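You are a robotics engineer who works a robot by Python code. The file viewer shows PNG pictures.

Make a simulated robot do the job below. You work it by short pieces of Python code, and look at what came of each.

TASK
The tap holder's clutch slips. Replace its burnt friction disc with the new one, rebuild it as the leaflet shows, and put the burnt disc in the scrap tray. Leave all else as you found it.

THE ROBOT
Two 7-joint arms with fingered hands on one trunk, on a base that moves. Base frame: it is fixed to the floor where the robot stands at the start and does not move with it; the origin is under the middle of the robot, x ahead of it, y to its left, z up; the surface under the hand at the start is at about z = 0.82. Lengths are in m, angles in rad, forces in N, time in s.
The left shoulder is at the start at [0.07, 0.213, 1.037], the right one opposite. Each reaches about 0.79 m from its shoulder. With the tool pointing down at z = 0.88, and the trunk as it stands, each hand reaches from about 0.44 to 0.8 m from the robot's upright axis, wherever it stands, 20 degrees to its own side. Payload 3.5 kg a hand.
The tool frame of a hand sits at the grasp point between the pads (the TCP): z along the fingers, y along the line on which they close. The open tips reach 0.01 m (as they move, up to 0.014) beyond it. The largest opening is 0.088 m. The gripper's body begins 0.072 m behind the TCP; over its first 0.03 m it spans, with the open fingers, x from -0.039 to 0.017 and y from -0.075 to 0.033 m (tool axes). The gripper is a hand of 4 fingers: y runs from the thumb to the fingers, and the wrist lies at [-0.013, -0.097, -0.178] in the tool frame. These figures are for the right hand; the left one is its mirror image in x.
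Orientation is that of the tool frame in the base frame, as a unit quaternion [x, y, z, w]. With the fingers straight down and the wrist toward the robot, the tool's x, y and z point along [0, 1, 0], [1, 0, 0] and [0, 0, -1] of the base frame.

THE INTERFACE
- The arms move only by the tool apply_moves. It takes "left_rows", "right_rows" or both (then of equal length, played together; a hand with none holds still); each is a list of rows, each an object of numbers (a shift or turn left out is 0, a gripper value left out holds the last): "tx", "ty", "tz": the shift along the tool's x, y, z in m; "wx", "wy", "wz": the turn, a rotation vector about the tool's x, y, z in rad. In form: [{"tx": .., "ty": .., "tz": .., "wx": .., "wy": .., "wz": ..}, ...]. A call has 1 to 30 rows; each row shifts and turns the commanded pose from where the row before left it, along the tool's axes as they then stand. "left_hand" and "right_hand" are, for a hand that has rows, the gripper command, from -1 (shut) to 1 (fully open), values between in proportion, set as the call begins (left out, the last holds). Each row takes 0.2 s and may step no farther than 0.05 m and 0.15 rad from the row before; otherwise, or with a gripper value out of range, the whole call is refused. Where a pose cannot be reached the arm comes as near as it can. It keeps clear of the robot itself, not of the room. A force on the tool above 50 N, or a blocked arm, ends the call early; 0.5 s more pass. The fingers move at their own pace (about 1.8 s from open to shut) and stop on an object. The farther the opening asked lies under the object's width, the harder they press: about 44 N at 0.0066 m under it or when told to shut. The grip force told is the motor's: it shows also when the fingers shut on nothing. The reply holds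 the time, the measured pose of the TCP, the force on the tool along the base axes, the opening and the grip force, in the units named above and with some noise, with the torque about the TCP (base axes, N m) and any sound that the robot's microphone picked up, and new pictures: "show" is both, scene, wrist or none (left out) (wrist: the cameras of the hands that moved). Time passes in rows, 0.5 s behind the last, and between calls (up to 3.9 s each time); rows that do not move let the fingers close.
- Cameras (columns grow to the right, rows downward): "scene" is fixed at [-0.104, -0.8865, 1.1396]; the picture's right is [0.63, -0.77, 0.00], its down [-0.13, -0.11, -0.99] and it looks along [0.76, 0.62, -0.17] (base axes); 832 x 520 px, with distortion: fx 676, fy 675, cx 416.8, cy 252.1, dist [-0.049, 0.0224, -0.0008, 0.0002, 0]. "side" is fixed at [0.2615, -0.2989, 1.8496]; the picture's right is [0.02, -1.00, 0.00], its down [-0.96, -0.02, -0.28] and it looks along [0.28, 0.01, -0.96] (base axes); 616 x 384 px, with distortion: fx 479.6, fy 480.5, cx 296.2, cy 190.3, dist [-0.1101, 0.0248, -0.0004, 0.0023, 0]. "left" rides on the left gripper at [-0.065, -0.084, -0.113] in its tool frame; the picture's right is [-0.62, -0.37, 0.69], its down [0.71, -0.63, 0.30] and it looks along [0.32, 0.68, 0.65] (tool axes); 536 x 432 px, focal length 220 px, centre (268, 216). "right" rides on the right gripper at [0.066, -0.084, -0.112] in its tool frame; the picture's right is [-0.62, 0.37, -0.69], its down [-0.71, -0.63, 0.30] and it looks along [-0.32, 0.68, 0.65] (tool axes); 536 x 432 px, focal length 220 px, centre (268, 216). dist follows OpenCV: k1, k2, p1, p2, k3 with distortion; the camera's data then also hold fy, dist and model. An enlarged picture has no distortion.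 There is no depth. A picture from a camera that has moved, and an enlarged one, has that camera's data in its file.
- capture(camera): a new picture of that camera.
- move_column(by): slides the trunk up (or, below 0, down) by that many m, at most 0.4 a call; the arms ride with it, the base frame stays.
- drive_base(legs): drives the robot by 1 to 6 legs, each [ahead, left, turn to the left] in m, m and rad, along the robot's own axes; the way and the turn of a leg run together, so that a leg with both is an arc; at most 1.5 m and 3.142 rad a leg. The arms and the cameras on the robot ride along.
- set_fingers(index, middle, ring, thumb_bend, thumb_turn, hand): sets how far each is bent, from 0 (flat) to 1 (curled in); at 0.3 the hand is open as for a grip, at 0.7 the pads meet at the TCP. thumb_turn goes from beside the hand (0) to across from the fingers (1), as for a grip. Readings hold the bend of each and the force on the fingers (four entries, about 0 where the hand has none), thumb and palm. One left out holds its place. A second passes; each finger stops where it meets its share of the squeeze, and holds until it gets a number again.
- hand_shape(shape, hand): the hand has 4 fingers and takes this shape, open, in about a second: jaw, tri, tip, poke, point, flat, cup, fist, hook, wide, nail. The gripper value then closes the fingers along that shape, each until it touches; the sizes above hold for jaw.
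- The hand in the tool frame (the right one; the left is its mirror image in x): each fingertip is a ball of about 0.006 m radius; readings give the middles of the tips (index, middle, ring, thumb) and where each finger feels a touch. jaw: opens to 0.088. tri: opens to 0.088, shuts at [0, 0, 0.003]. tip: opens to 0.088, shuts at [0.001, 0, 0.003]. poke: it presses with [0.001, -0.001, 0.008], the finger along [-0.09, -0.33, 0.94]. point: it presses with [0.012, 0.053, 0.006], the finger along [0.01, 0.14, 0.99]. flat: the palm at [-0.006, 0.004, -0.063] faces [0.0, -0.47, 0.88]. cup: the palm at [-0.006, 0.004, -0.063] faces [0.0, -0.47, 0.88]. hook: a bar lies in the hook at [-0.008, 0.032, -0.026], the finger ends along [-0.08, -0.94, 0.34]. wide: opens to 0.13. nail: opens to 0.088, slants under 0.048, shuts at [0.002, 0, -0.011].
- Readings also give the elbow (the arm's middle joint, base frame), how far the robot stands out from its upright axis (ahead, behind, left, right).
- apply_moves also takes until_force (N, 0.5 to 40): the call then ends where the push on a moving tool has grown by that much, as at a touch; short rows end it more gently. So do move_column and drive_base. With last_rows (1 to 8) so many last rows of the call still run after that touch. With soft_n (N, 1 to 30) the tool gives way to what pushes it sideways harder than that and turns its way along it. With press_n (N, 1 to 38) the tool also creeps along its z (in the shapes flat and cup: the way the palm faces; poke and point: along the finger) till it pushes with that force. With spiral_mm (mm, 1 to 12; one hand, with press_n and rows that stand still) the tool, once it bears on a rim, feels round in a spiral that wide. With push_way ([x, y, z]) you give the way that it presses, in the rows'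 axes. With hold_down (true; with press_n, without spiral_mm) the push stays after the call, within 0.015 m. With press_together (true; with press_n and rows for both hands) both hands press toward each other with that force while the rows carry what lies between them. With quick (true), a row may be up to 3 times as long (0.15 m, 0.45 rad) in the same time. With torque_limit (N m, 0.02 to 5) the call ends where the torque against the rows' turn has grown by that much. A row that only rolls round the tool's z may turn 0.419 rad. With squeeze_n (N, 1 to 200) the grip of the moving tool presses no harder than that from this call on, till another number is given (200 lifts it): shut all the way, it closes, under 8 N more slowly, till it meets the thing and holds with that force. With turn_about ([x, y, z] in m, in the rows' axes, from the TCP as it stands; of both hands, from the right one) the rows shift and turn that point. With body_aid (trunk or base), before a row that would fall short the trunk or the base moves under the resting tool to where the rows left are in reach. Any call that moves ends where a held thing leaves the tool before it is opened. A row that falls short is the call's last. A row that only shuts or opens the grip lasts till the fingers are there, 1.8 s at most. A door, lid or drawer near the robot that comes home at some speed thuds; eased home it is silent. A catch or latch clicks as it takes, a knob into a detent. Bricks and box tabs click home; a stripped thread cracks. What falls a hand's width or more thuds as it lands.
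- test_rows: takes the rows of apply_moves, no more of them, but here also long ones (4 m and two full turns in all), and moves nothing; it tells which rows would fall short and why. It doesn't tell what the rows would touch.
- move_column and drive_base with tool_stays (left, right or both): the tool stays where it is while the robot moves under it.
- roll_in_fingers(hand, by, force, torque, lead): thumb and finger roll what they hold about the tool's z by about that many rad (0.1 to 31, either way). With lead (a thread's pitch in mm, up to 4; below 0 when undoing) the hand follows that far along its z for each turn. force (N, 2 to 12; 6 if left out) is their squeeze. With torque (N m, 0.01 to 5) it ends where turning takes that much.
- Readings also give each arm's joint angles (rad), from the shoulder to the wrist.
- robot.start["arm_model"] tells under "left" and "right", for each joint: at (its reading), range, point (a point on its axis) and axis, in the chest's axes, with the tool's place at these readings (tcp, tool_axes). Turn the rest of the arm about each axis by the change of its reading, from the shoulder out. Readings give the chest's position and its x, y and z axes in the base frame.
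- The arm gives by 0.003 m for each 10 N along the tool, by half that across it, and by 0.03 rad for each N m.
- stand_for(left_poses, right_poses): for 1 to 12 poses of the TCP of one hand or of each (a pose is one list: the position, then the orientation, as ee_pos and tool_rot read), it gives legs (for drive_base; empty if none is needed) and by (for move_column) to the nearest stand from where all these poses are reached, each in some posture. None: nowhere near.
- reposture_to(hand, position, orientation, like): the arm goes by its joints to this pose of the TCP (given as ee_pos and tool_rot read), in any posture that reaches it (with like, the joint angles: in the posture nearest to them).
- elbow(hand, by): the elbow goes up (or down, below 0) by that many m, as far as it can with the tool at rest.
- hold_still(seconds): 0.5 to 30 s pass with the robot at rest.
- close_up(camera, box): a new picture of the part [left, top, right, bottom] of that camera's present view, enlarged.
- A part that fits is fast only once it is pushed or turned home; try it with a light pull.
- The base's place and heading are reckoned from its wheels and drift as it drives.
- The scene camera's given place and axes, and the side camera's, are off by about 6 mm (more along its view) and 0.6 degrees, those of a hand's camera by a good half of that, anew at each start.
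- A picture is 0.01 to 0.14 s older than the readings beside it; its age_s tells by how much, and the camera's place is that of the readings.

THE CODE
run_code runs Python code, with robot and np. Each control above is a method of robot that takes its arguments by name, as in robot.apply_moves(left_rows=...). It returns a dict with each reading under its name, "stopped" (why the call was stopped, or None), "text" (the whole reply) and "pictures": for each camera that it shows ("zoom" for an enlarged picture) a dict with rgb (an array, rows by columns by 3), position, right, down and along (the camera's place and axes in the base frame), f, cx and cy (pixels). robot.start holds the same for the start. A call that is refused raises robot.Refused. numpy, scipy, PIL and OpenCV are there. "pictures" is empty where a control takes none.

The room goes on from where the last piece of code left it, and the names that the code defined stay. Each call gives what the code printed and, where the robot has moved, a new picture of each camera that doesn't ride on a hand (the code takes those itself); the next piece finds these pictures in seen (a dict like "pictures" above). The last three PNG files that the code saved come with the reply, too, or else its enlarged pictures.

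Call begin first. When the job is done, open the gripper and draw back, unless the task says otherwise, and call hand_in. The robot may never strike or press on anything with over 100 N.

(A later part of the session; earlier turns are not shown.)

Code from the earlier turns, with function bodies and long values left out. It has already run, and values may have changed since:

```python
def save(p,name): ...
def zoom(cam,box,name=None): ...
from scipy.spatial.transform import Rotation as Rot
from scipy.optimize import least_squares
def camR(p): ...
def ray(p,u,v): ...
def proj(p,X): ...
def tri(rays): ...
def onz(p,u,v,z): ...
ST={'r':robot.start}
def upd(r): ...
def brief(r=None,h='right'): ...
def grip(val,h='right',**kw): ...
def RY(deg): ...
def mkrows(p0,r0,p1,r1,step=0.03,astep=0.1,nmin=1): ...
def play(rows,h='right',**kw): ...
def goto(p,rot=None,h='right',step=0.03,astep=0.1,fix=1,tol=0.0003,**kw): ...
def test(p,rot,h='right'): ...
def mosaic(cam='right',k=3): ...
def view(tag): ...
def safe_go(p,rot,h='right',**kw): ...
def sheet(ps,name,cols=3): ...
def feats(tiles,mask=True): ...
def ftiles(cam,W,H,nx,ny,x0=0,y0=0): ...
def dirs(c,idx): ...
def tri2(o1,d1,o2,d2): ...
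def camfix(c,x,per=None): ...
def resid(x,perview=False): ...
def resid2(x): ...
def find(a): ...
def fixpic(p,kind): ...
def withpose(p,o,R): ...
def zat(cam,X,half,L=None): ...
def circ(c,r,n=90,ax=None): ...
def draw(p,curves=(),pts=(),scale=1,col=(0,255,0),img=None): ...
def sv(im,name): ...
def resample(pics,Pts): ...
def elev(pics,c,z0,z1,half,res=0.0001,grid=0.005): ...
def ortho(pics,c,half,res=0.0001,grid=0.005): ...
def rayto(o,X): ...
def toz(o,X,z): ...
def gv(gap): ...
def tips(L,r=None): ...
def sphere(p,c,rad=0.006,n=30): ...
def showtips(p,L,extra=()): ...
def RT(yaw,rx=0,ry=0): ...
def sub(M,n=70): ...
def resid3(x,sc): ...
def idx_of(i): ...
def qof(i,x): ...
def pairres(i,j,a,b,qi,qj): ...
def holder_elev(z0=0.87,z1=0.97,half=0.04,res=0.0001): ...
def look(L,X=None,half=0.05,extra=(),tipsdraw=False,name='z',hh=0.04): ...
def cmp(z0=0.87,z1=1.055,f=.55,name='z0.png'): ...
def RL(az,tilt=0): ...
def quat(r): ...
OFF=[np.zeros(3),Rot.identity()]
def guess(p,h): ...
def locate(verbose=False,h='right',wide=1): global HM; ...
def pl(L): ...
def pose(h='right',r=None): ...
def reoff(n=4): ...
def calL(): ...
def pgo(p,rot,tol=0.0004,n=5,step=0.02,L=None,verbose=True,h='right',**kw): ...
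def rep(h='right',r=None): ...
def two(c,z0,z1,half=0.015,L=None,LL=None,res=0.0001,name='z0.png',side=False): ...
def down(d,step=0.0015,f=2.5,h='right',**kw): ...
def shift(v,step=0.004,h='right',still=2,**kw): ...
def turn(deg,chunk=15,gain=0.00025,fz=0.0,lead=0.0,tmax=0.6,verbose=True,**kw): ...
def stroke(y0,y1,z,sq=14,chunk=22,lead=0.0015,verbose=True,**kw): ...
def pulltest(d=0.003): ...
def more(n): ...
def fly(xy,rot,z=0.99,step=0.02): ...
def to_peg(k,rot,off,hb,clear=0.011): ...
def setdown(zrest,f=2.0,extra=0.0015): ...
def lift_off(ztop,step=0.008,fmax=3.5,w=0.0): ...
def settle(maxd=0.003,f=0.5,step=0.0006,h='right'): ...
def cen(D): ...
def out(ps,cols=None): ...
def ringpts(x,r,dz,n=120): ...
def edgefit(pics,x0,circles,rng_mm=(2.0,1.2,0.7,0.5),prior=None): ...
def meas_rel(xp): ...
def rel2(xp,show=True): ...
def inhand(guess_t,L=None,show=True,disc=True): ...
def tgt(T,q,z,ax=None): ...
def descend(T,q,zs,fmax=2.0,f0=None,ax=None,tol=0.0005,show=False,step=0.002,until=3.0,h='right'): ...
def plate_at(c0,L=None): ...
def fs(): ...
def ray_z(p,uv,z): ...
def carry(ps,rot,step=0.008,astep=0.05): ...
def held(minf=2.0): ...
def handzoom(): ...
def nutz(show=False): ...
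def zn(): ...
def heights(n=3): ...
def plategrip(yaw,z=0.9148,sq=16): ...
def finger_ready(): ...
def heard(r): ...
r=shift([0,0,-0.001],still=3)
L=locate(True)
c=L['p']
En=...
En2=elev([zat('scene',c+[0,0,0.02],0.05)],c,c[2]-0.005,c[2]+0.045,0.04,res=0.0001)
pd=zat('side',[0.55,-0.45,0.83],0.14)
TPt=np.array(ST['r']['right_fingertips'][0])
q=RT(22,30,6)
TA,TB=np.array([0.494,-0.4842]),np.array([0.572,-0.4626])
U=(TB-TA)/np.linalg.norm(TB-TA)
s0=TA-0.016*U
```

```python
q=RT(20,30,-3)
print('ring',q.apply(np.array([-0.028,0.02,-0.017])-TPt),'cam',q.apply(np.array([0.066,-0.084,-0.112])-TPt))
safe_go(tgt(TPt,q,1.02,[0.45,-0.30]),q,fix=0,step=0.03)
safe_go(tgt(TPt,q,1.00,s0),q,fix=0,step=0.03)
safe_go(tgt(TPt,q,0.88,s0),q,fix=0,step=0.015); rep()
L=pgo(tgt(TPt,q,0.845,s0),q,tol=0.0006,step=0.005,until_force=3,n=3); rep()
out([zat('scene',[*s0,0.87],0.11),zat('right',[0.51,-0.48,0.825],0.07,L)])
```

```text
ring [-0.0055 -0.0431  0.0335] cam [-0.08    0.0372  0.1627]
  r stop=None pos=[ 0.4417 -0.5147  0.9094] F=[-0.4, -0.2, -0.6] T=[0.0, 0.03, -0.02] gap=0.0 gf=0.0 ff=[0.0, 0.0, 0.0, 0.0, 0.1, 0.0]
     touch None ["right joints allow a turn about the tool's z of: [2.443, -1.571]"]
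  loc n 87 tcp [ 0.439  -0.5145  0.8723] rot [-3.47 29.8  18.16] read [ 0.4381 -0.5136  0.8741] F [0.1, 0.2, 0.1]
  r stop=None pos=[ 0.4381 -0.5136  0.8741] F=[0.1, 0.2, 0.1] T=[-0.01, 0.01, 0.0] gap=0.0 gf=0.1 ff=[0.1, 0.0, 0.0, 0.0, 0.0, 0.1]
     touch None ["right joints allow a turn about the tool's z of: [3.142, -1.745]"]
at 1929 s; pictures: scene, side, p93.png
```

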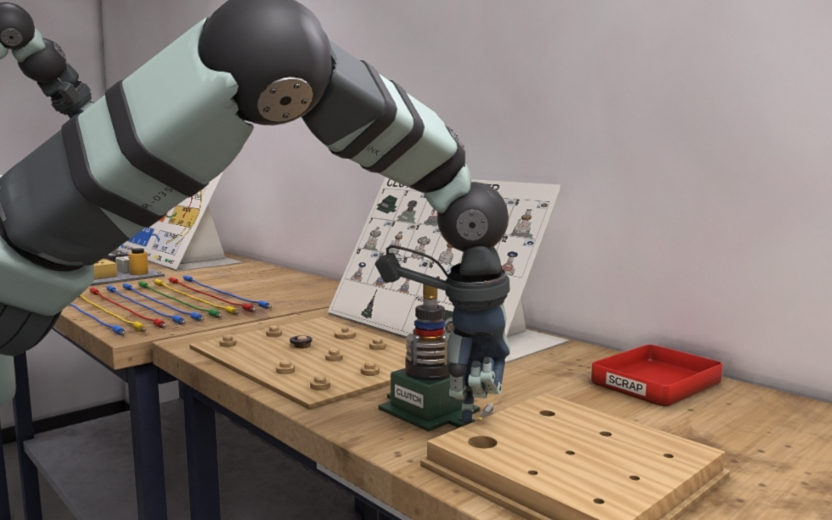

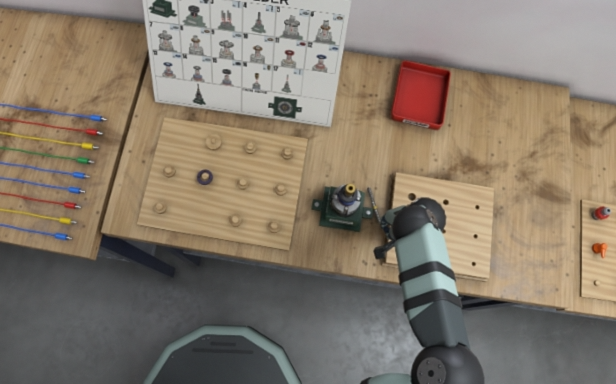

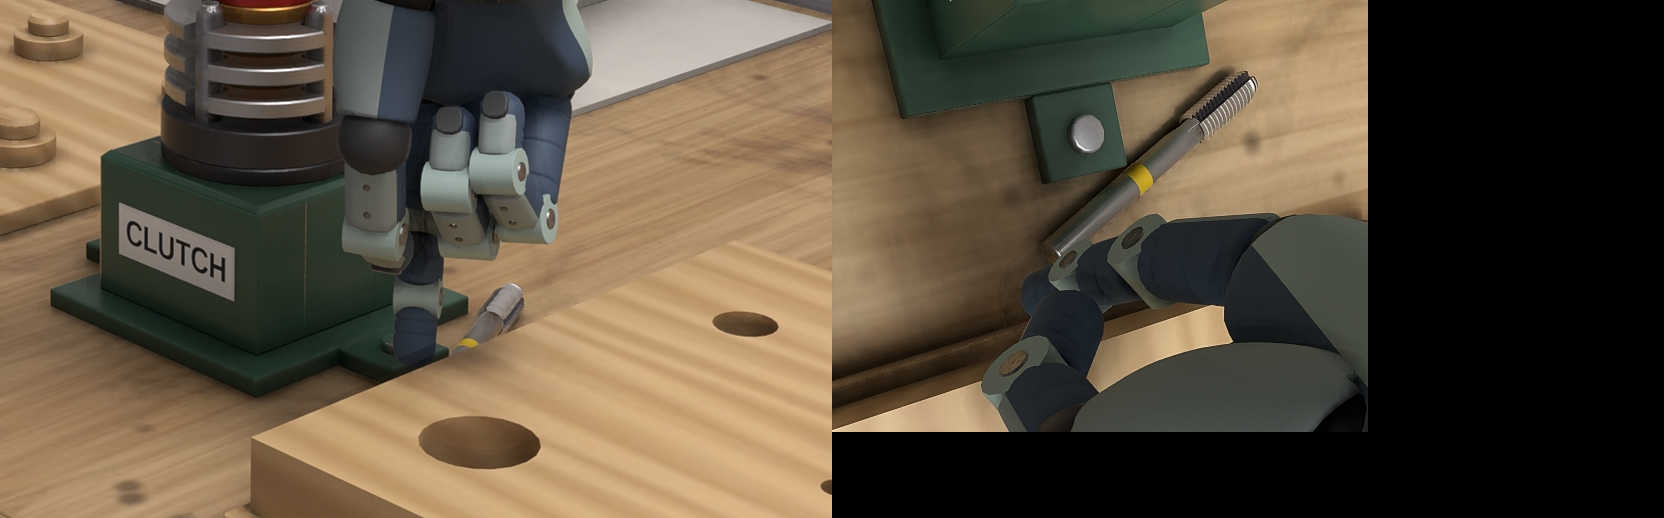

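```python
s1=TA-0.0135*U
L=pgo(tgt(TPt,q,0.831,s1),q,tol=0.0005,step=0.003,until_force=2.5,n=3); rep()
L=pgo(tgt(TPt,q,0.8272,s1),q,tol=0.0005,step=0.001,until_force=2.0,n=3,L=L); rep()
ims=[zat('right',[0.51,-0.48,0.825],0.06,L)]
for d in (0.004,0.014):
    L=pgo(tgt(TPt,q,0.8272,TA+(d-0.0)*U),q,tol=0.0008,step=0.002,until_force=2.5,n=2,L=L); rep()
    ims.append(zat('right',[0.52,-0.478,0.825],0.065,L))
    if ST['r']['stopped']: break
out(ims)
```

```text
loc n 62 tcp [ 0.4416 -0.5139  0.8583] rot [-3.46 29.82 18.13] read [ 0.441  -0.5138  0.8583] F [-0.6, 0.6, 0.3]
  r stop=None pos=[ 0.441  -0.5138  0.8583] F=[-0.6, 0.6, 0.3] T=[-0.02, -0.02, -0.02] gap=0.0 gf=0.0 ff=[0.1, 0.0, 0.0, 0.0, 0.0, 0.0]
     touch None ["right joints allow a turn about the tool's z of: [3.142, -1.745]"]
  loc n 52 tcp [ 0.4418 -0.5136  0.8544] rot [-3.34 29.89 18.21] read [ 0.4413 -0.5135  0.8556] F [-0.4, -0.7, 0.1]
  r stop=None pos=[ 0.4413 -0.5135  0.8556] F=[-0.4, -0.7, 0.1] T=[0.01, 0.01, -0.01] gap=0.0 gf=0.2 ff=[0.1, 0.0, 0.0, 0.0, 0.1, 0.0]
     touch None ["right joints allow a turn about the tool's z of: [3.142, -1.92]"]
  loc n 60 tcp [ 0.4589 -0.5096  0.8546] rot [-3.38 29.94 18.17] read [ 0.459  -0.5084  0.8544] F [0.0, 0.4, 0.0]
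  r stop=None pos=[ 0.459  -0.5084  0.8544] F=[0.0, 0.4, 0.0] T=[0.0, 0.0, -0.04] gap=0.0 gf=0.0 ff=[0.2, 0.1, 0.0, 0.0, 0.0, 0.0]
     touch None ["right joints allow a turn about the tool's z of: [2.443, -1.745]"]
  loc n 14 tcp [ 0.4677 -0.5063  0.8548] rot [-3.59 29.99 18.27] read [ 0.4673 -0.5052  0.8538] F [-0.2, -0.1, 0.4]
  r stop=None pos=[ 0.4673 -0.5052  0.8538] F=[-0.2, -0.1, 0.4] T=[-0.02, 0.02, -0.01] gap=0.0 gf=0.0 ff=[0.4, 0.0, 0.0, 0.0, 0.0, 0.0]
     touch [[0.0125, 0.0581, -0.0022], None, None, None] ["right joints allow a turn about the tool's z of: [2.269, -1.571]"]
at 1937 s; pictures: scene, side, p94.png
```

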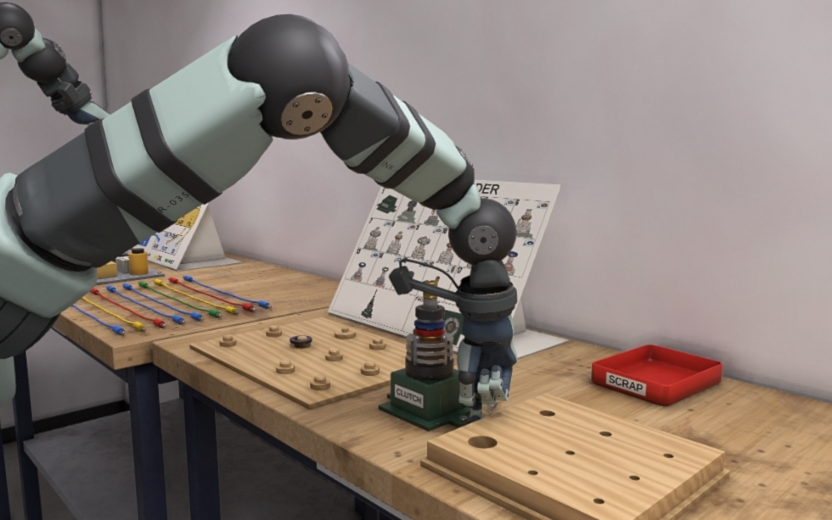

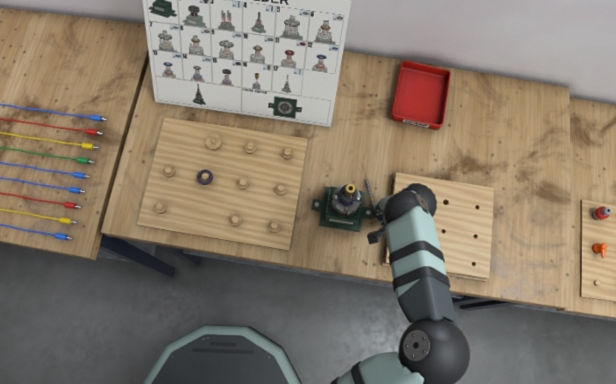

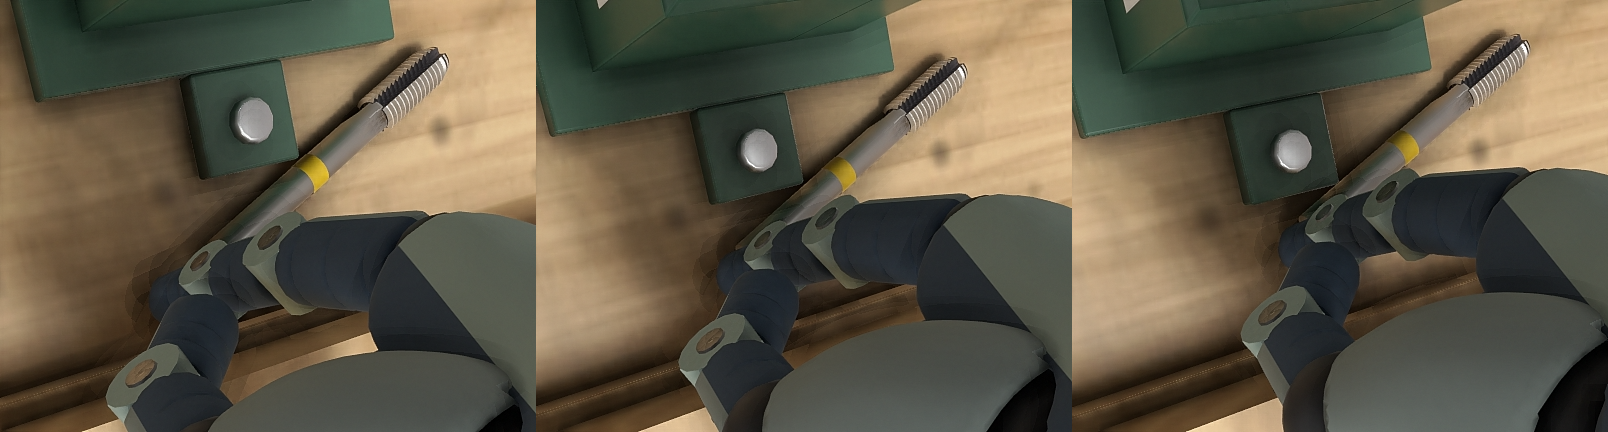

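```python
NV=np.array([U[1],-U[0]])  # to the right of the way
ims=[]
for d,o in ((0.024,0.001),(0.036,0.001),(0.048,0.0)):
    L=pgo(tgt(TPt,q,0.8274,TA+d*U+o*NV),q,tol=0.001,step=0.002,until_force=2.5,n=2,L=L); rep()
    ims.append(ortho([zat('right',[0.56,-0.465,0.825],0.08,L)],[0.57,-0.46,0.8225],0.06,res=0.0002,grid=0.01))
    if ST['r']['stopped']: break
out(ims)
```

```text
loc n 80 tcp [ 0.4789 -0.5046  0.8555] rot [-3.57 29.98 18.36] read [ 0.4782 -0.5047  0.8559] F [-0.2, 0.3, -0.7]
  r stop=None pos=[ 0.4782 -0.5047  0.8559] F=[-0.2, 0.3, -0.7] T=[0.01, 0.03, -0.03] gap=0.0 gf=0.0 ff=[0.3, 0.0, 0.0, 0.0, 0.0, 0.0]
     touch None ["right joints allow a turn about the tool's z of: [2.269, -1.396]"]
  loc n 87 tcp [ 0.4899 -0.5008  0.8546] rot [-3.43 30.   18.24] read [ 0.4878 -0.5005  0.8546] F [0.3, 0.2, 0.1]
  r stop=None pos=[ 0.4878 -0.5005  0.8546] F=[0.3, 0.2, 0.1] T=[0.02, -0.03, -0.01] gap=0.0 gf=0.0 ff=[0.1, 0.1, 0.0, 0.0, 0.0, 0.0]
     touch None ["right joints allow a turn about the tool's z of: [2.094, -1.396]"]
  loc n 72 tcp [ 0.5012 -0.4973  0.8555] rot [-3.51 30.07 18.39] read [ 0.5003 -0.4981  0.8558] F [0.8, 0.6, 0.6]
  r stop=None pos=[ 0.5003 -0.4981  0.8558] F=[0.8, 0.6, 0.6] T=[-0.04, 0.0, 0.03] gap=0.0 gf=0.1 ff=[0.2, 0.0, 0.0, 0.1, 0.0, 0.0]
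     touch None ["right joints allow a turn about the tool's z of: [2.094, -1.222]"]
at 1943 s; pictures: scene, side, p95.png
```

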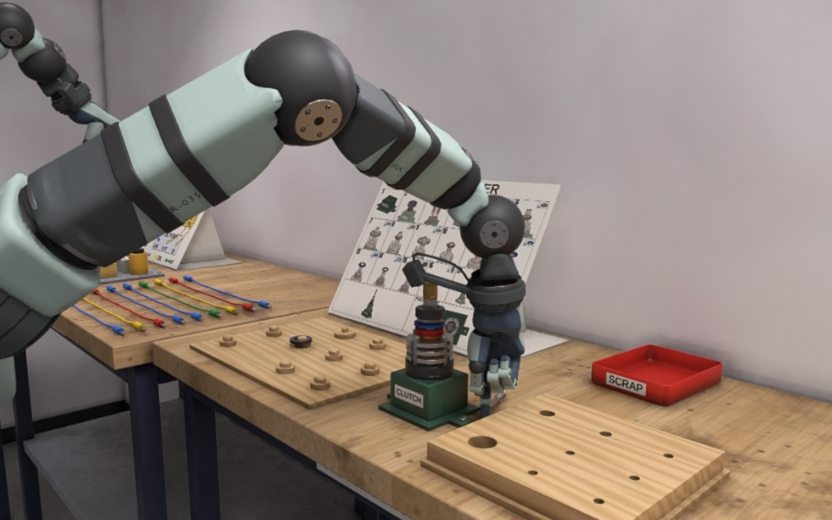

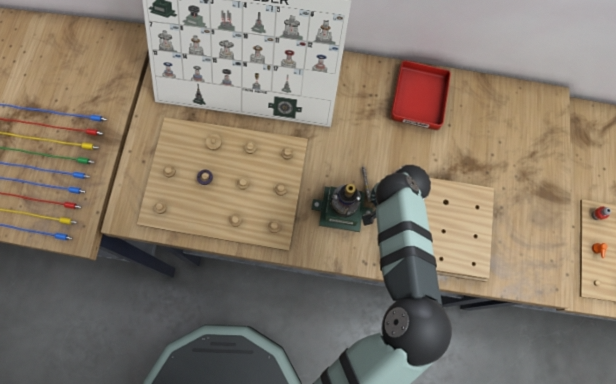

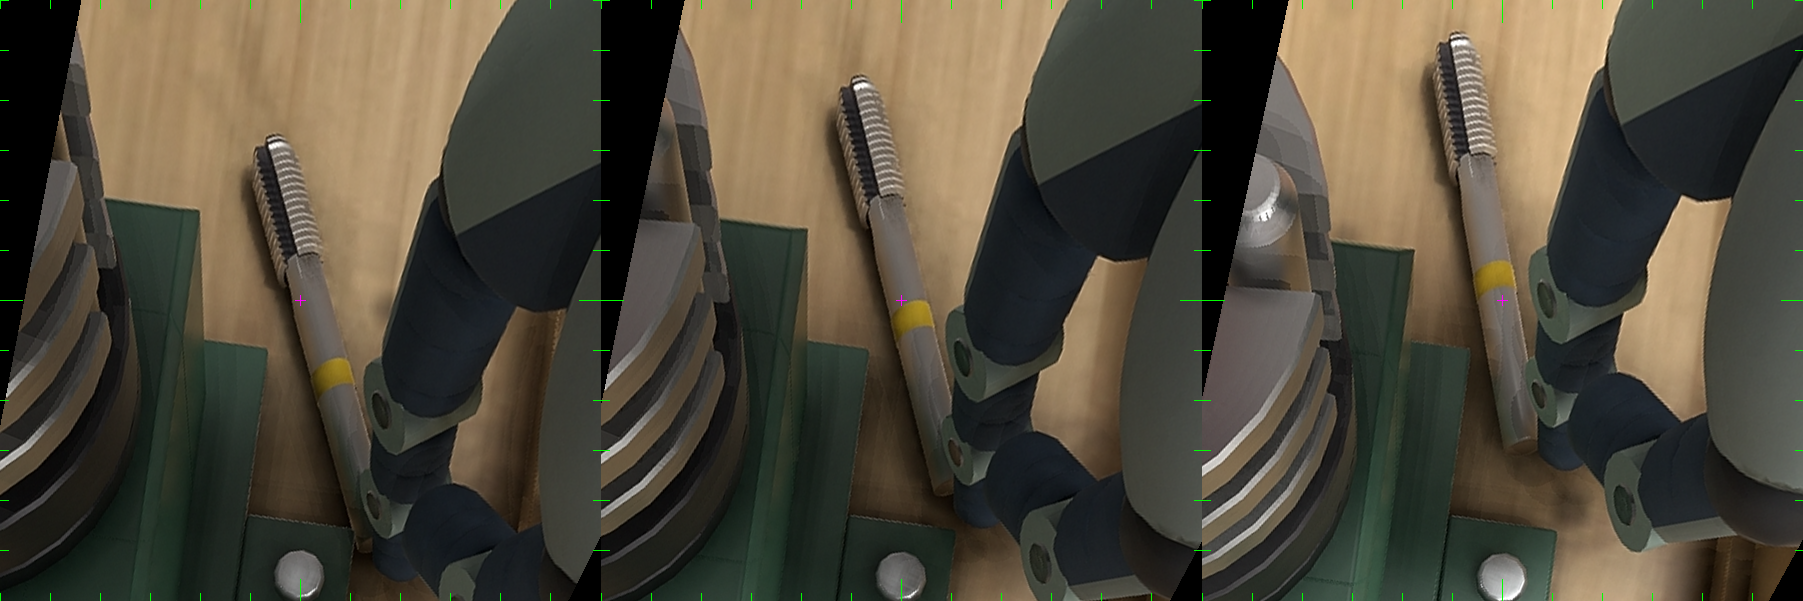

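```python
shift([-0.002,-0.004,0.004],step=0.002); shift([-0.01,-0.015,0.10],step=0.01); rep()
shift([-0.02,0,0.10],step=0.02)
def RH(az,tilt=0,down=True):
    """right hand level, fingers toward az; down: index side below"""
    z=np.array([np.cos(np.radians(az)),np.sin(np.radians(az)),0]); x=np.array([0,0,-1. if down else 1.]); y=np.cross(z,x)
    return Rot.from_matrix(np.array([x,y,z]).T)*Rot.from_euler('y',tilt,degrees=True)
def P7d(p,r): return [float(v) for v in OFF[1].inv().apply(np.array(p)-OFF[0])]+[float(v) for v in (OFF[1].inv()*r).as_quat()]
pick=[P7d([0.602,-0.454,0.816],RY(99)),P7d([0.602,-0.454,0.88],RY(99))]
for az in (-30,-10,10,30):
    ins=[P7d([0.53,-0.403,z],RH(az)) for z in (1.02,1.07)]
    r=robot.stand_for(right_poses=pick+ins); print(az,r['text'][:300])
tray=[P7d([0.775,-0.57,0.84],RT(-15,-15,0))]
print(robot.stand_for(right_poses=tray)['text'][:300])
print(robot.stand_for(right_poses=pick+tray+[P7d([0.583,-0.098,0.84],RY(20))])['text'][:300])
```

```text
r stop=None pos=[ 0.4881 -0.5174  0.961 ] F=[-0.33, 0.06, 0.25] T=[-0.01, 0.0, 0.0] gap=0.0 gf=0.1 ff=[0.0, 0.1, 0.1, 0.0, 0.0, 0.0]
     touch None ["right joints allow a turn about the tool's z of: [2.094, -1.047]"]
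-30 legs: [[0.075, -0.3, 0.0]]
by: 0.0
-10 legs: [[0.225, 0.0, 0.0]]
by: -0.2
10 legs: [[0.15, 0.0, 0.0]]
by: 0.0
30 legs: [[0.15, -0.075, 0.0]]
by: 0.0
legs: [[0.15, -0.075, 0.0]]
by: 0.0
legs: [[0.15, -0.075, 0.0]]
by: 0.0
at 1948 s; pictures: scene, side
```

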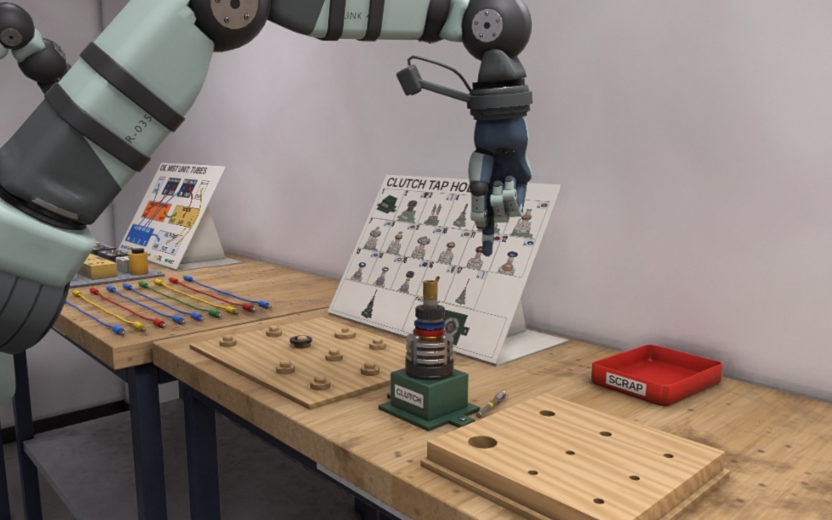

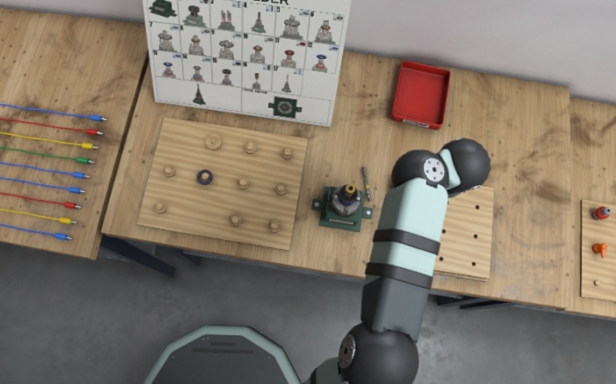

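```python
AM=robot.start['arm_model']['right']; JP=np.array(AM['point']); JA=np.array(AM['axis']); J0=np.array(AM['at']); JR=np.array(AM['range'])
TCP0=np.array(AM['tcp']); RT0=np.array(AM['tool_axes']).T
def fk(j):
    R=np.eye(3); t=np.zeros(3); pts=[]
    for k in range(7):
        pts.append(R@JP[k]+t)
        Rk=Rot.from_rotvec(JA[k]/np.linalg.norm(JA[k])*(j[k]-J0[k])).as_matrix()
        t=t+R@(JP[k]-Rk@JP[k]); R=R@Rk
    return R@TCP0+t,R@RT0,pts
r=ST['r']; CH=np.array(r['chest position']); j=np.array(r['right_joint angles'])
p_,R_,pts=fk(j); print(p_+CH,r['right_ee_pos'],(Rot.from_matrix(R_)*Rot.from_quat(r['right_tool_rot']).inv()).magnitude(),pts[3]+CH,r['right_elbow'])
def ik(p,rot,ch,j0,m=0.08):
    Rm=rot.as_matrix()
    def f(j):
        a,R,_=fk(j); return np.r_[(a+ch-p)*100,Rot.from_matrix(R@Rm.T).as_rotvec()*10,(j-j0)*0.01]
    s=least_squares(f,np.clip(j0,JR[:,0]+m+1e-6,JR[:,1]-m-1e-6),bounds=(JR[:,0]+m,JR[:,1]-m),max_nfev=60)
    return s.x,float(np.linalg.norm(s.fun[:6]))
jd=np.array([2.433,0.546,0.6,2.046,0.281,-0.138,-0.993])
for dx,dy in ((0.04,-0.10),(0.06,-0.12),(0.06,-0.18),(0.08,-0.12),(0.08,-0.18),(0.04,-0.22),(0.10,-0.15)):
    ch=CH+[dx,dy,0]; res=[]; jj=jd
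    for p,rot in (([0.58,-0.454,0.90],RY(50)),([0.602,-0.454,0.88],RY(99)),([0.602,-0.454,0.816],RY(99)),([0.602,-0.454,0.92],RY(99)*Rot.from_euler('y',-45,degrees=True)),([0.602,-0.454,0.95],RH(9)),([0.53,-0.403,1.07],RH(9)),([0.53,-0.403,1.02],RH(9)),([0.53,-0.403,1.02],RH(-15))):
        jj,e=ik(np.array(p),rot,ch,jj); res.append(round(e,2))
    jt,et=ik(np.array([0.78,-0.575,0.845]),RT(-15,-15,0),ch,jd)
    print(dx,dy,res,'tray',round(et,2),np.round(jj,2))
print((RY(99)*Rot.from_euler('y',-90,degrees=True)*RH(9).inv()).magnitude(),(RY(99)*Rot.from_euler('y',90,degrees=True)*RH(9).inv()).magnitude())
out([zoom('side',[130,200,430,384]),zoom('scene',[0,300,420,520])])
```

```text
[ 0.4639 -0.5175  1.0615] [0.4667, -0.5172, 1.0599] 0.00539890513573285 [ 0.2273 -0.4001  1.2689] [0.2268, -0.4013, 1.2676]
0.04 -0.1 [0.0, 0.0, 0.0, 0.0, 0.0, 0.0, 0.37, 2.11] tray 0.0 [ 2.71  0.38 -0.57  2.43 -1.39  0.33 -2.92]
0.06 -0.12 [0.0, 0.0, 0.0, 0.0, 0.25, 0.0, 0.89, 3.49] tray 0.0 [ 2.73  0.41 -0.58  2.43 -1.39  0.18 -2.92]
0.06 -0.18 [0.0, 0.0, 0.0, 0.0, 0.78, 0.69, 1.26, 4.46] tray 0.0 [ 2.67  0.27 -0.41  2.43 -1.39  0.31 -2.88]
0.08 -0.12 [0.0, 0.0, 0.0, 0.0, 0.69, 1.08, 1.25, 4.38] tray 0.0 [ 2.78  0.45 -0.65  2.43 -1.39  0.02 -2.92]
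0.08 -0.18 [0.0, 0.0, 0.0, 0.0, 1.24, 1.6, 2.04, 5.48] tray 0.0 [ 2.71  0.3  -0.48  2.43 -1.39  0.13 -2.86]
0.04 -0.22 [0.0, 0.0, 0.0, 0.0, 0.48, 0.01, 0.75, 3.23] tray 0.0 [ 2.7  -0.32 -0.36  2.43 -1.39  0.84 -2.4 ]
0.1 -0.15 [0.0, 0.0, 0.0, 0.0, 1.44, 2.11, 2.34, 5.85] tray 0.0 [ 2.77  0.44 -0.62  2.43 -1.39 -0.09 -2.92]
1.5884090967964553e-16 3.141592653589793
at 1948 s; pictures: p96.png
```

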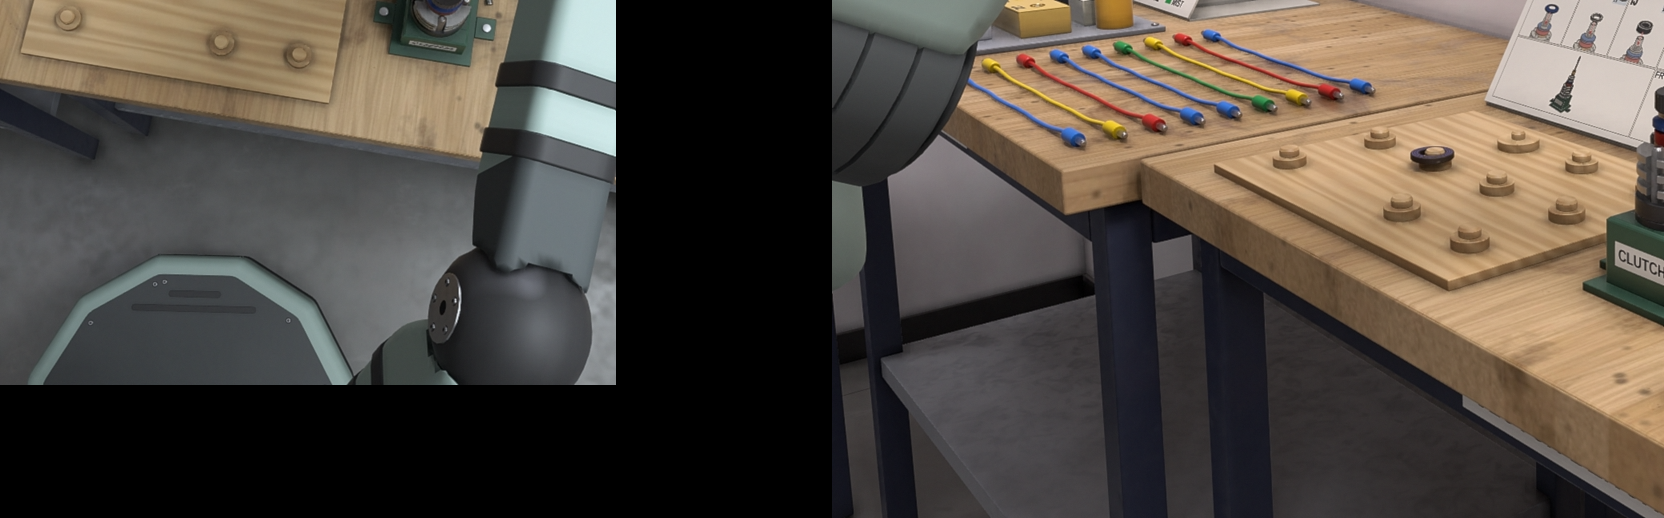

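```python
for dx,dy,dz in ((0.04,-0.10,0),(0.05,-0.12,0),(0.05,-0.12,0.08)):
  ch=CH+[dx,dy,dz]
  for az in (20,35,50,65,80):
    res=[]; jj=jd
    for p,rot in (([0.58,-0.454,0.90],RY(50)),([0.602,-0.454,0.88],RY(99)),([0.602,-0.454,0.816],RY(99)),([0.602,-0.454,0.90],RY(99)*Rot.from_euler('y',-45,degrees=True)),([0.602,-0.454,0.93],RH(20)),([0.58,-0.454,1.06],RH(az)),([0.53,-0.403,1.07],RH(az)),([0.53,-0.403,1.02],RH(az))):
        jj,e=ik(np.array(p),rot,ch,jj,m=0.12); res.append(round(e,2))
    print(dx,dy,dz,az,res,np.round(jj,2),'elbow',np.round(fk(jj)[2][3]+ch,2))
```

```text
0.04 -0.1 0 20 [0.0, 0.0, 0.0, 0.0, 0.0, 0.33, 1.14, 2.17] [ 0.68  1.68  2.45  2.2  -0.05 -0.41 -2.88] elbow [ 0.13 -0.68  1.06]
0.04 -0.1 0 35 [0.0, 0.0, 0.0, 0.0, 0.0, 0.0, 0.0, 0.0] [ 2.68  1.02 -0.17  1.9  -1.02 -0.7  -2.79] elbow [ 0.21 -0.64  1.16]
0.04 -0.1 0 50 [0.0, 0.0, 0.0, 0.0, 0.0, 0.0, 0.0, 0.0] [ 2.16  1.3   0.72  1.7  -0.56 -1.15 -2.85] elbow [ 0.21 -0.67  1.07]
0.04 -0.1 0 65 [0.0, 0.0, 0.0, 0.0, 0.0, 0.0, 0.0, 0.0] [ 1.57  1.18  1.42  1.44 -0.55 -1.52 -2.73] elbow [ 0.26 -0.65  1.03]
0.04 -0.1 0 80 [0.0, 0.0, 0.0, 0.0, 0.0, 1.93, 0.0, 0.0] [ 1.44  1.    1.7   1.2  -0.25 -1.86 -2.88] elbow [ 0.3  -0.62  1.02]
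0.05 -0.12 0 20 [0.0, 0.0, 0.0, 0.0, 0.0, 0.0, 0.0, 0.33] [ 2.7   0.62 -0.5   2.19 -1.35 -0.24 -2.88] elbow [ 0.25 -0.59  1.24]
0.05 -0.12 0 35 [0.0, 0.0, 0.0, 0.0, 0.0, 0.0, 0.0, 0.0] [ 2.65  0.85 -0.28  1.97 -1.21 -0.58 -2.79] elbow [ 0.24 -0.64  1.19]
0.05 -0.12 0 50 [0.0, 0.0, 0.0, 0.0, 0.0, 0.0, 0.0, 0.0] [ 2.39  1.11  0.25  1.74 -0.99 -1.   -2.68] elbow [ 0.24 -0.67  1.12]
0.05 -0.12 0 65 [0.0, 0.0, 0.0, 0.0, 0.0, 0.0, 0.0, 0.0] [ 1.72  1.17  1.19  1.51 -0.76 -1.42 -2.62] elbow [ 0.27 -0.67  1.05]
0.05 -0.12 0 80 [0.0, 0.0, 0.0, 0.0, 0.0, 1.26, 0.0, 0.0] [ 1.46  1.03  1.66  1.31 -0.28 -1.77 -2.88] elbow [ 0.31 -0.65  1.02]
0.05 -0.12 0.08 20 [0.0, 0.0, 0.0, 0.0, 0.4, 0.0, 0.94, 1.82] [ 2.43  0.7  -0.4   2.07 -1.35 -0.31 -2.88] elbow [ 0.29 -0.61  1.27]
0.05 -0.12 0.08 35 [0.0, 0.0, 0.0, 0.0, 0.4, 0.0, 0.0, 0.49] [ 2.31  0.83 -0.21  1.87 -1.35 -0.57 -2.88] elbow [ 0.29 -0.63  1.23]
0.05 -0.12 0.08 50 [0.0, 0.0, 0.0, 0.0, 0.4, 0.0, 0.0, 0.0] [ 2.11  1.05  0.25  1.67 -1.14 -0.97 -2.81] elbow [ 0.28 -0.66  1.17]
0.05 -0.12 0.08 65 [0.0, 0.0, 0.0, 0.0, 0.4, 0.0, 0.0, 0.0] [ 1.56  1.1   1.08  1.42 -0.98 -1.42 -2.65] elbow [ 0.29 -0.66  1.1 ]
0.05 -0.12 0.08 80 [0.0, 0.0, 0.0, 0.0, 0.4, 1.41, 0.0, 0.0] [ 1.32  0.98  1.57  1.23 -0.5  -1.8  -2.88] elbow [ 0.31 -0.64  1.07]
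at 1948 s; pictures: none, as the robot has not moved
```

```python
goto([0.45,-0.36,1.07],RY(20),fix=0,step=0.03); play([{}],squeeze_n=30); upd(robot.hand_shape(shape='nail',hand='right')); grip(gv(0.022))
r=upd(robot.drive_base(legs=[[0.05,-0.11,0.0]])); print(r['stopped'],r['robot x, y, heading'],heard(r))
rep(); L=locate(True,wide=5)
reoff(); L=locate(True); reoff(2); L=locate(True)
```

```text
None [0.059, -0.1895, 0.001] []
  r stop=None pos=[ 0.4974 -0.4742  1.0718] F=[-0.1, -0.9, 0.3] T=[0.0, -0.01, 0.0] gap=0.0213 gf=0.2 ff=[0.0, 0.0, 0.0, 0.0, 0.0, 0.0]
     touch None []
  loc n 1220 tcp [ 0.4984 -0.4752  1.071 ] rot [ 0.23  0.07 20.06] read [ 0.4974 -0.4742  1.0718] F [-0.1, -0.9, 0.3]
OFF [0.0011 0.0002 0.    ] [0.     0.     0.0008] 1239
  loc n 1290 tcp [ 0.4979 -0.4753  1.0722] rot [ 0.21  0.08 20.08] read [ 0.4994 -0.4753  1.0715] F [0.3, -0.1, 0.1]
OFF [0.0008 0.0001 0.    ] [0.     0.     0.0008] 1251
  loc n 1273 tcp [ 0.4985 -0.475   1.0708] rot [ 0.23  0.08 20.04] read [ 0.4995 -0.4748  1.072 ] F [0.8, 0.1, -0.8]
at 1959 s; pictures: scene, side, 6748_zoom.png, 6749_zoom.png, 6750_zoom.png
```

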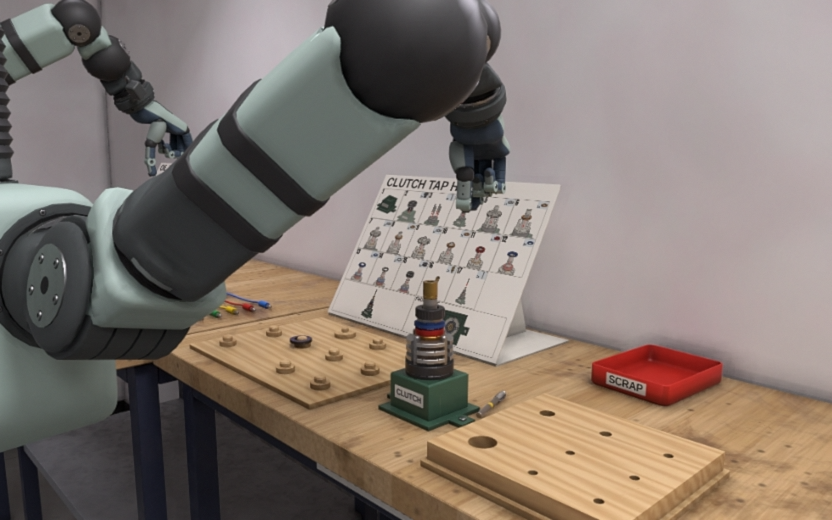

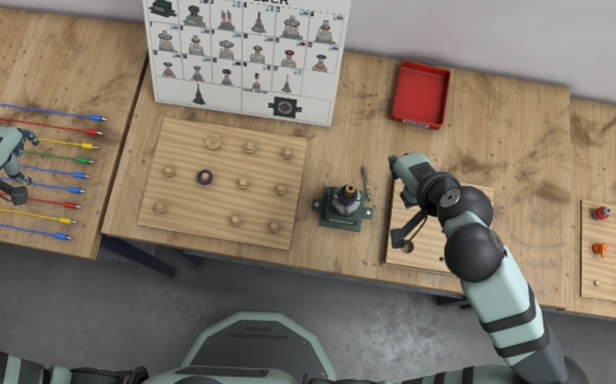

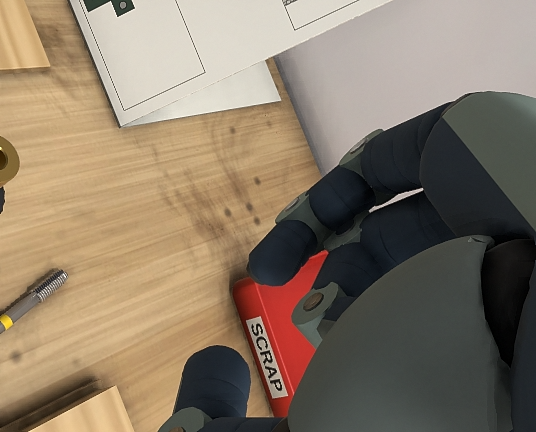

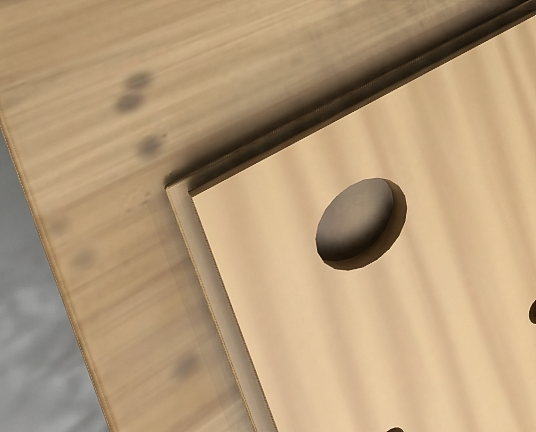

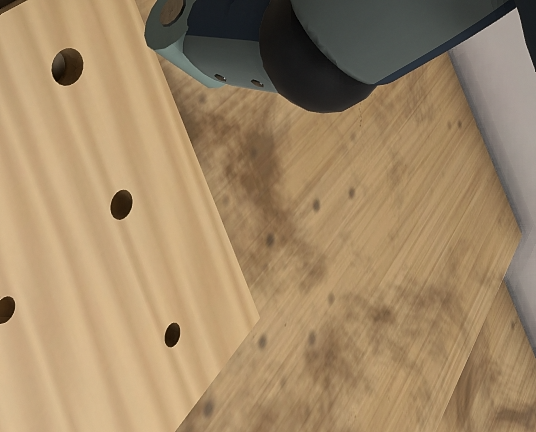

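```python
safe_go([0.575,-0.48,0.99],RY(70),fix=0,step=0.02)
q=RY(99); safe_go([0.608,-0.454,0.92],q,fix=0,step=0.02); safe_go([0.608,-0.454,0.86],q,fix=0,step=0.01,until_force=3); rep()
L=locate(True); c=np.array([0.585,-0.457,0.8232])
ph=zat('right',c,0.06,L); ps=zat('scene',c,0.06)
out([ortho([ph],c,0.05,res=0.000125,grid=0.01),ps]); fs()
```

```text
r stop=None pos=[ 0.6085 -0.4532  0.8583] F=[-0.2, 0.7, 0.2] T=[0.01, -0.01, 0.0] gap=0.0213 gf=0.0 ff=[0.1, 0.1, 0.0, 0.0, 0.1, 0.1]
     touch None ["right joints allow a turn about the tool's z of: [3.665, -2.443]"]
  loc n 51 tcp [ 0.6083 -0.4538  0.8594] rot [-0.1   0.1  98.96] read [ 0.6085 -0.4532  0.8583] F [-0.2, 0.7, 0.2]
[0.71, 0.93, 0.95, 0.5, 1.0] [[0.0014, 0.0171, -0.0098], [-0.0075, -0.0041, -0.0387], [-0.0213, -0.0056, -0.0456], [0.0011, -0.0164, -0.0122]] [0.1, 0.1, 0.0, 0.0, 0.1, 0.1] 0.0213 0.0
at 1966 s; pictures: scene, side, p97.png
```

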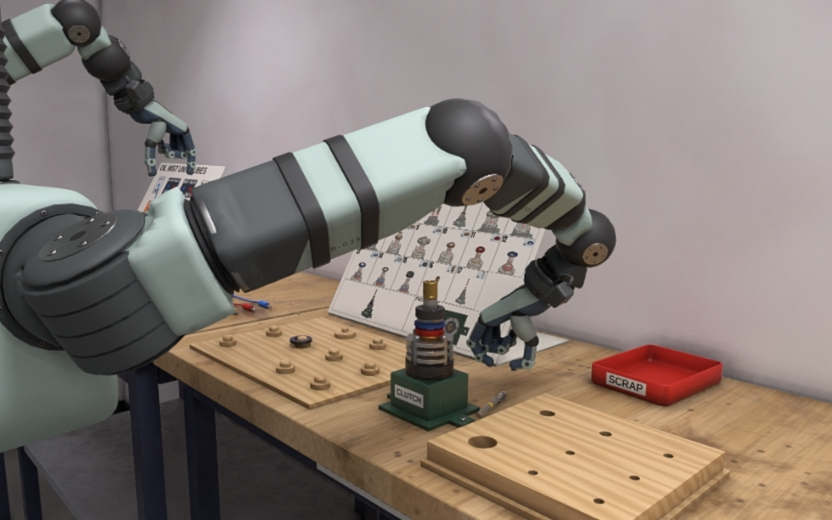

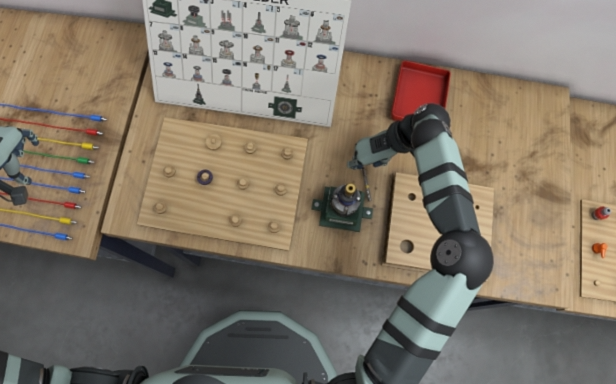

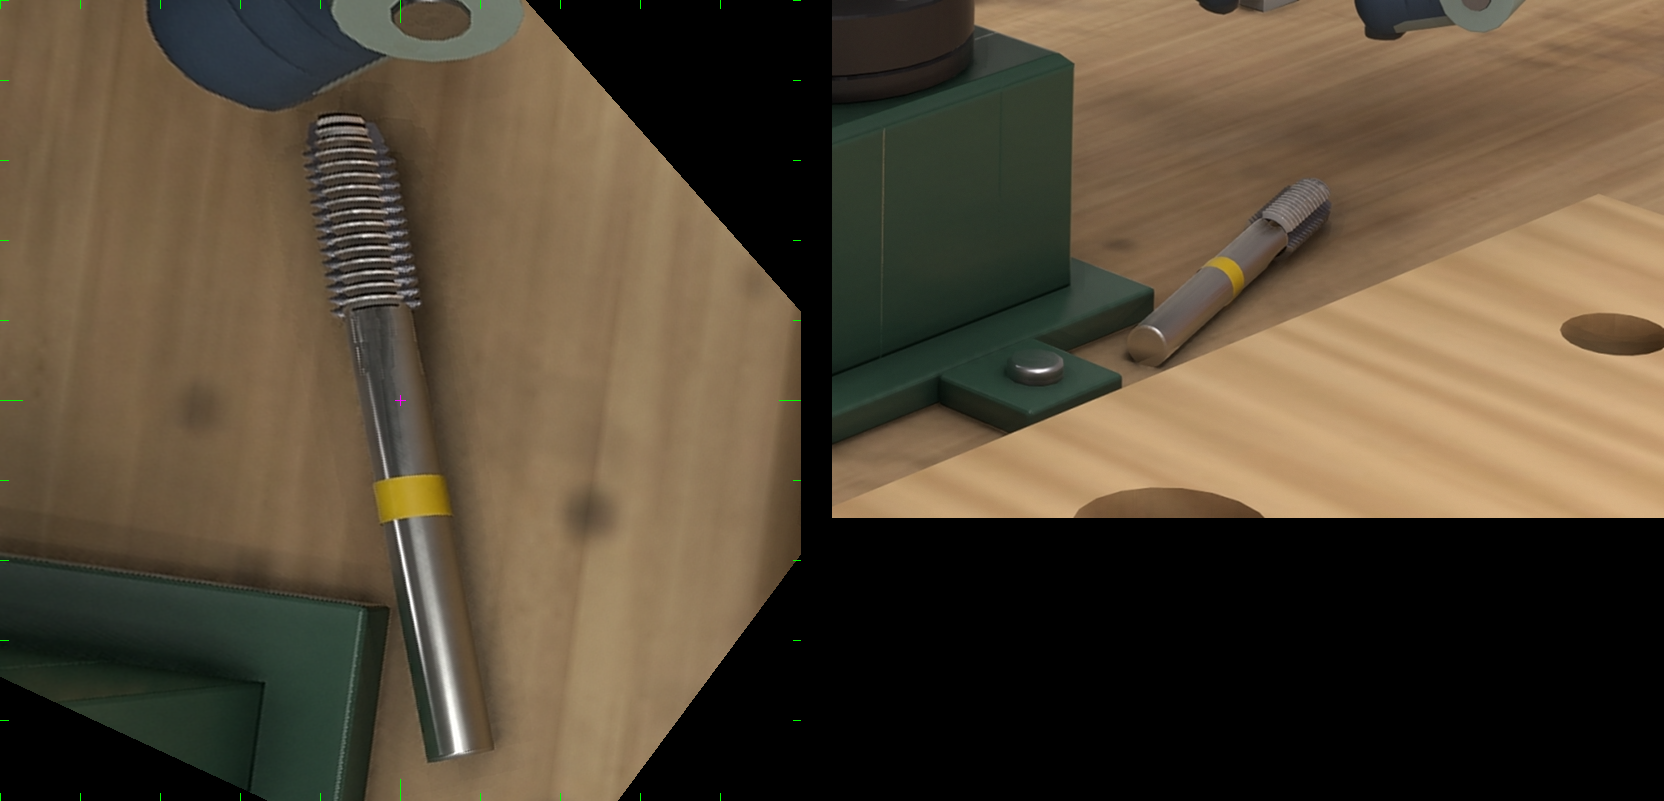

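```python
TA,TB=np.array([0.5404,-0.4646]),np.array([0.6205,-0.4499]); U=(TB-TA)/np.linalg.norm(TB-TA)
q=RY(100.4); TG=np.array([0.0018,0,0]); PG=TA+0.069*U
L=pgo(tgt(TG,q,0.830,PG),q,tol=0.0005,step=0.006,L=L,until_force=3,n=4)
L=pgo(tgt(TG,q,0.8195,PG),q,tol=0.0005,step=0.002,L=L,until_force=2.5,n=3); rep()
out([zat('right',[*PG,0.825],0.035,L),zat('scene',[*PG,0.83],0.05)])
```

```text
loc n 18 tcp [ 0.6101 -0.4522  0.8307] rot [ -0.25  -0.11 100.47] read [ 0.6107 -0.4514  0.8313] F [0.3, -0.9, 0.6]
  loc n 14 tcp [ 0.6104 -0.4519  0.8188] rot [  0.17   0.55 100.5 ] read [ 0.6094 -0.4514  0.8194] F [0.3, -0.3, 1.0]
  r stop=None pos=[ 0.6094 -0.4514  0.8194] F=[0.3, -0.3, 1.0] T=[-0.01, -0.01, 0.01] gap=0.0213 gf=0.0 ff=[0.0, 0.1, 0.0, 0.0, 0.0, 0.0]
     touch None ["right joints allow a turn about the tool's z of: [3.665, -2.443]"]
at 1972 s; pictures: scene, side, p98.png
```

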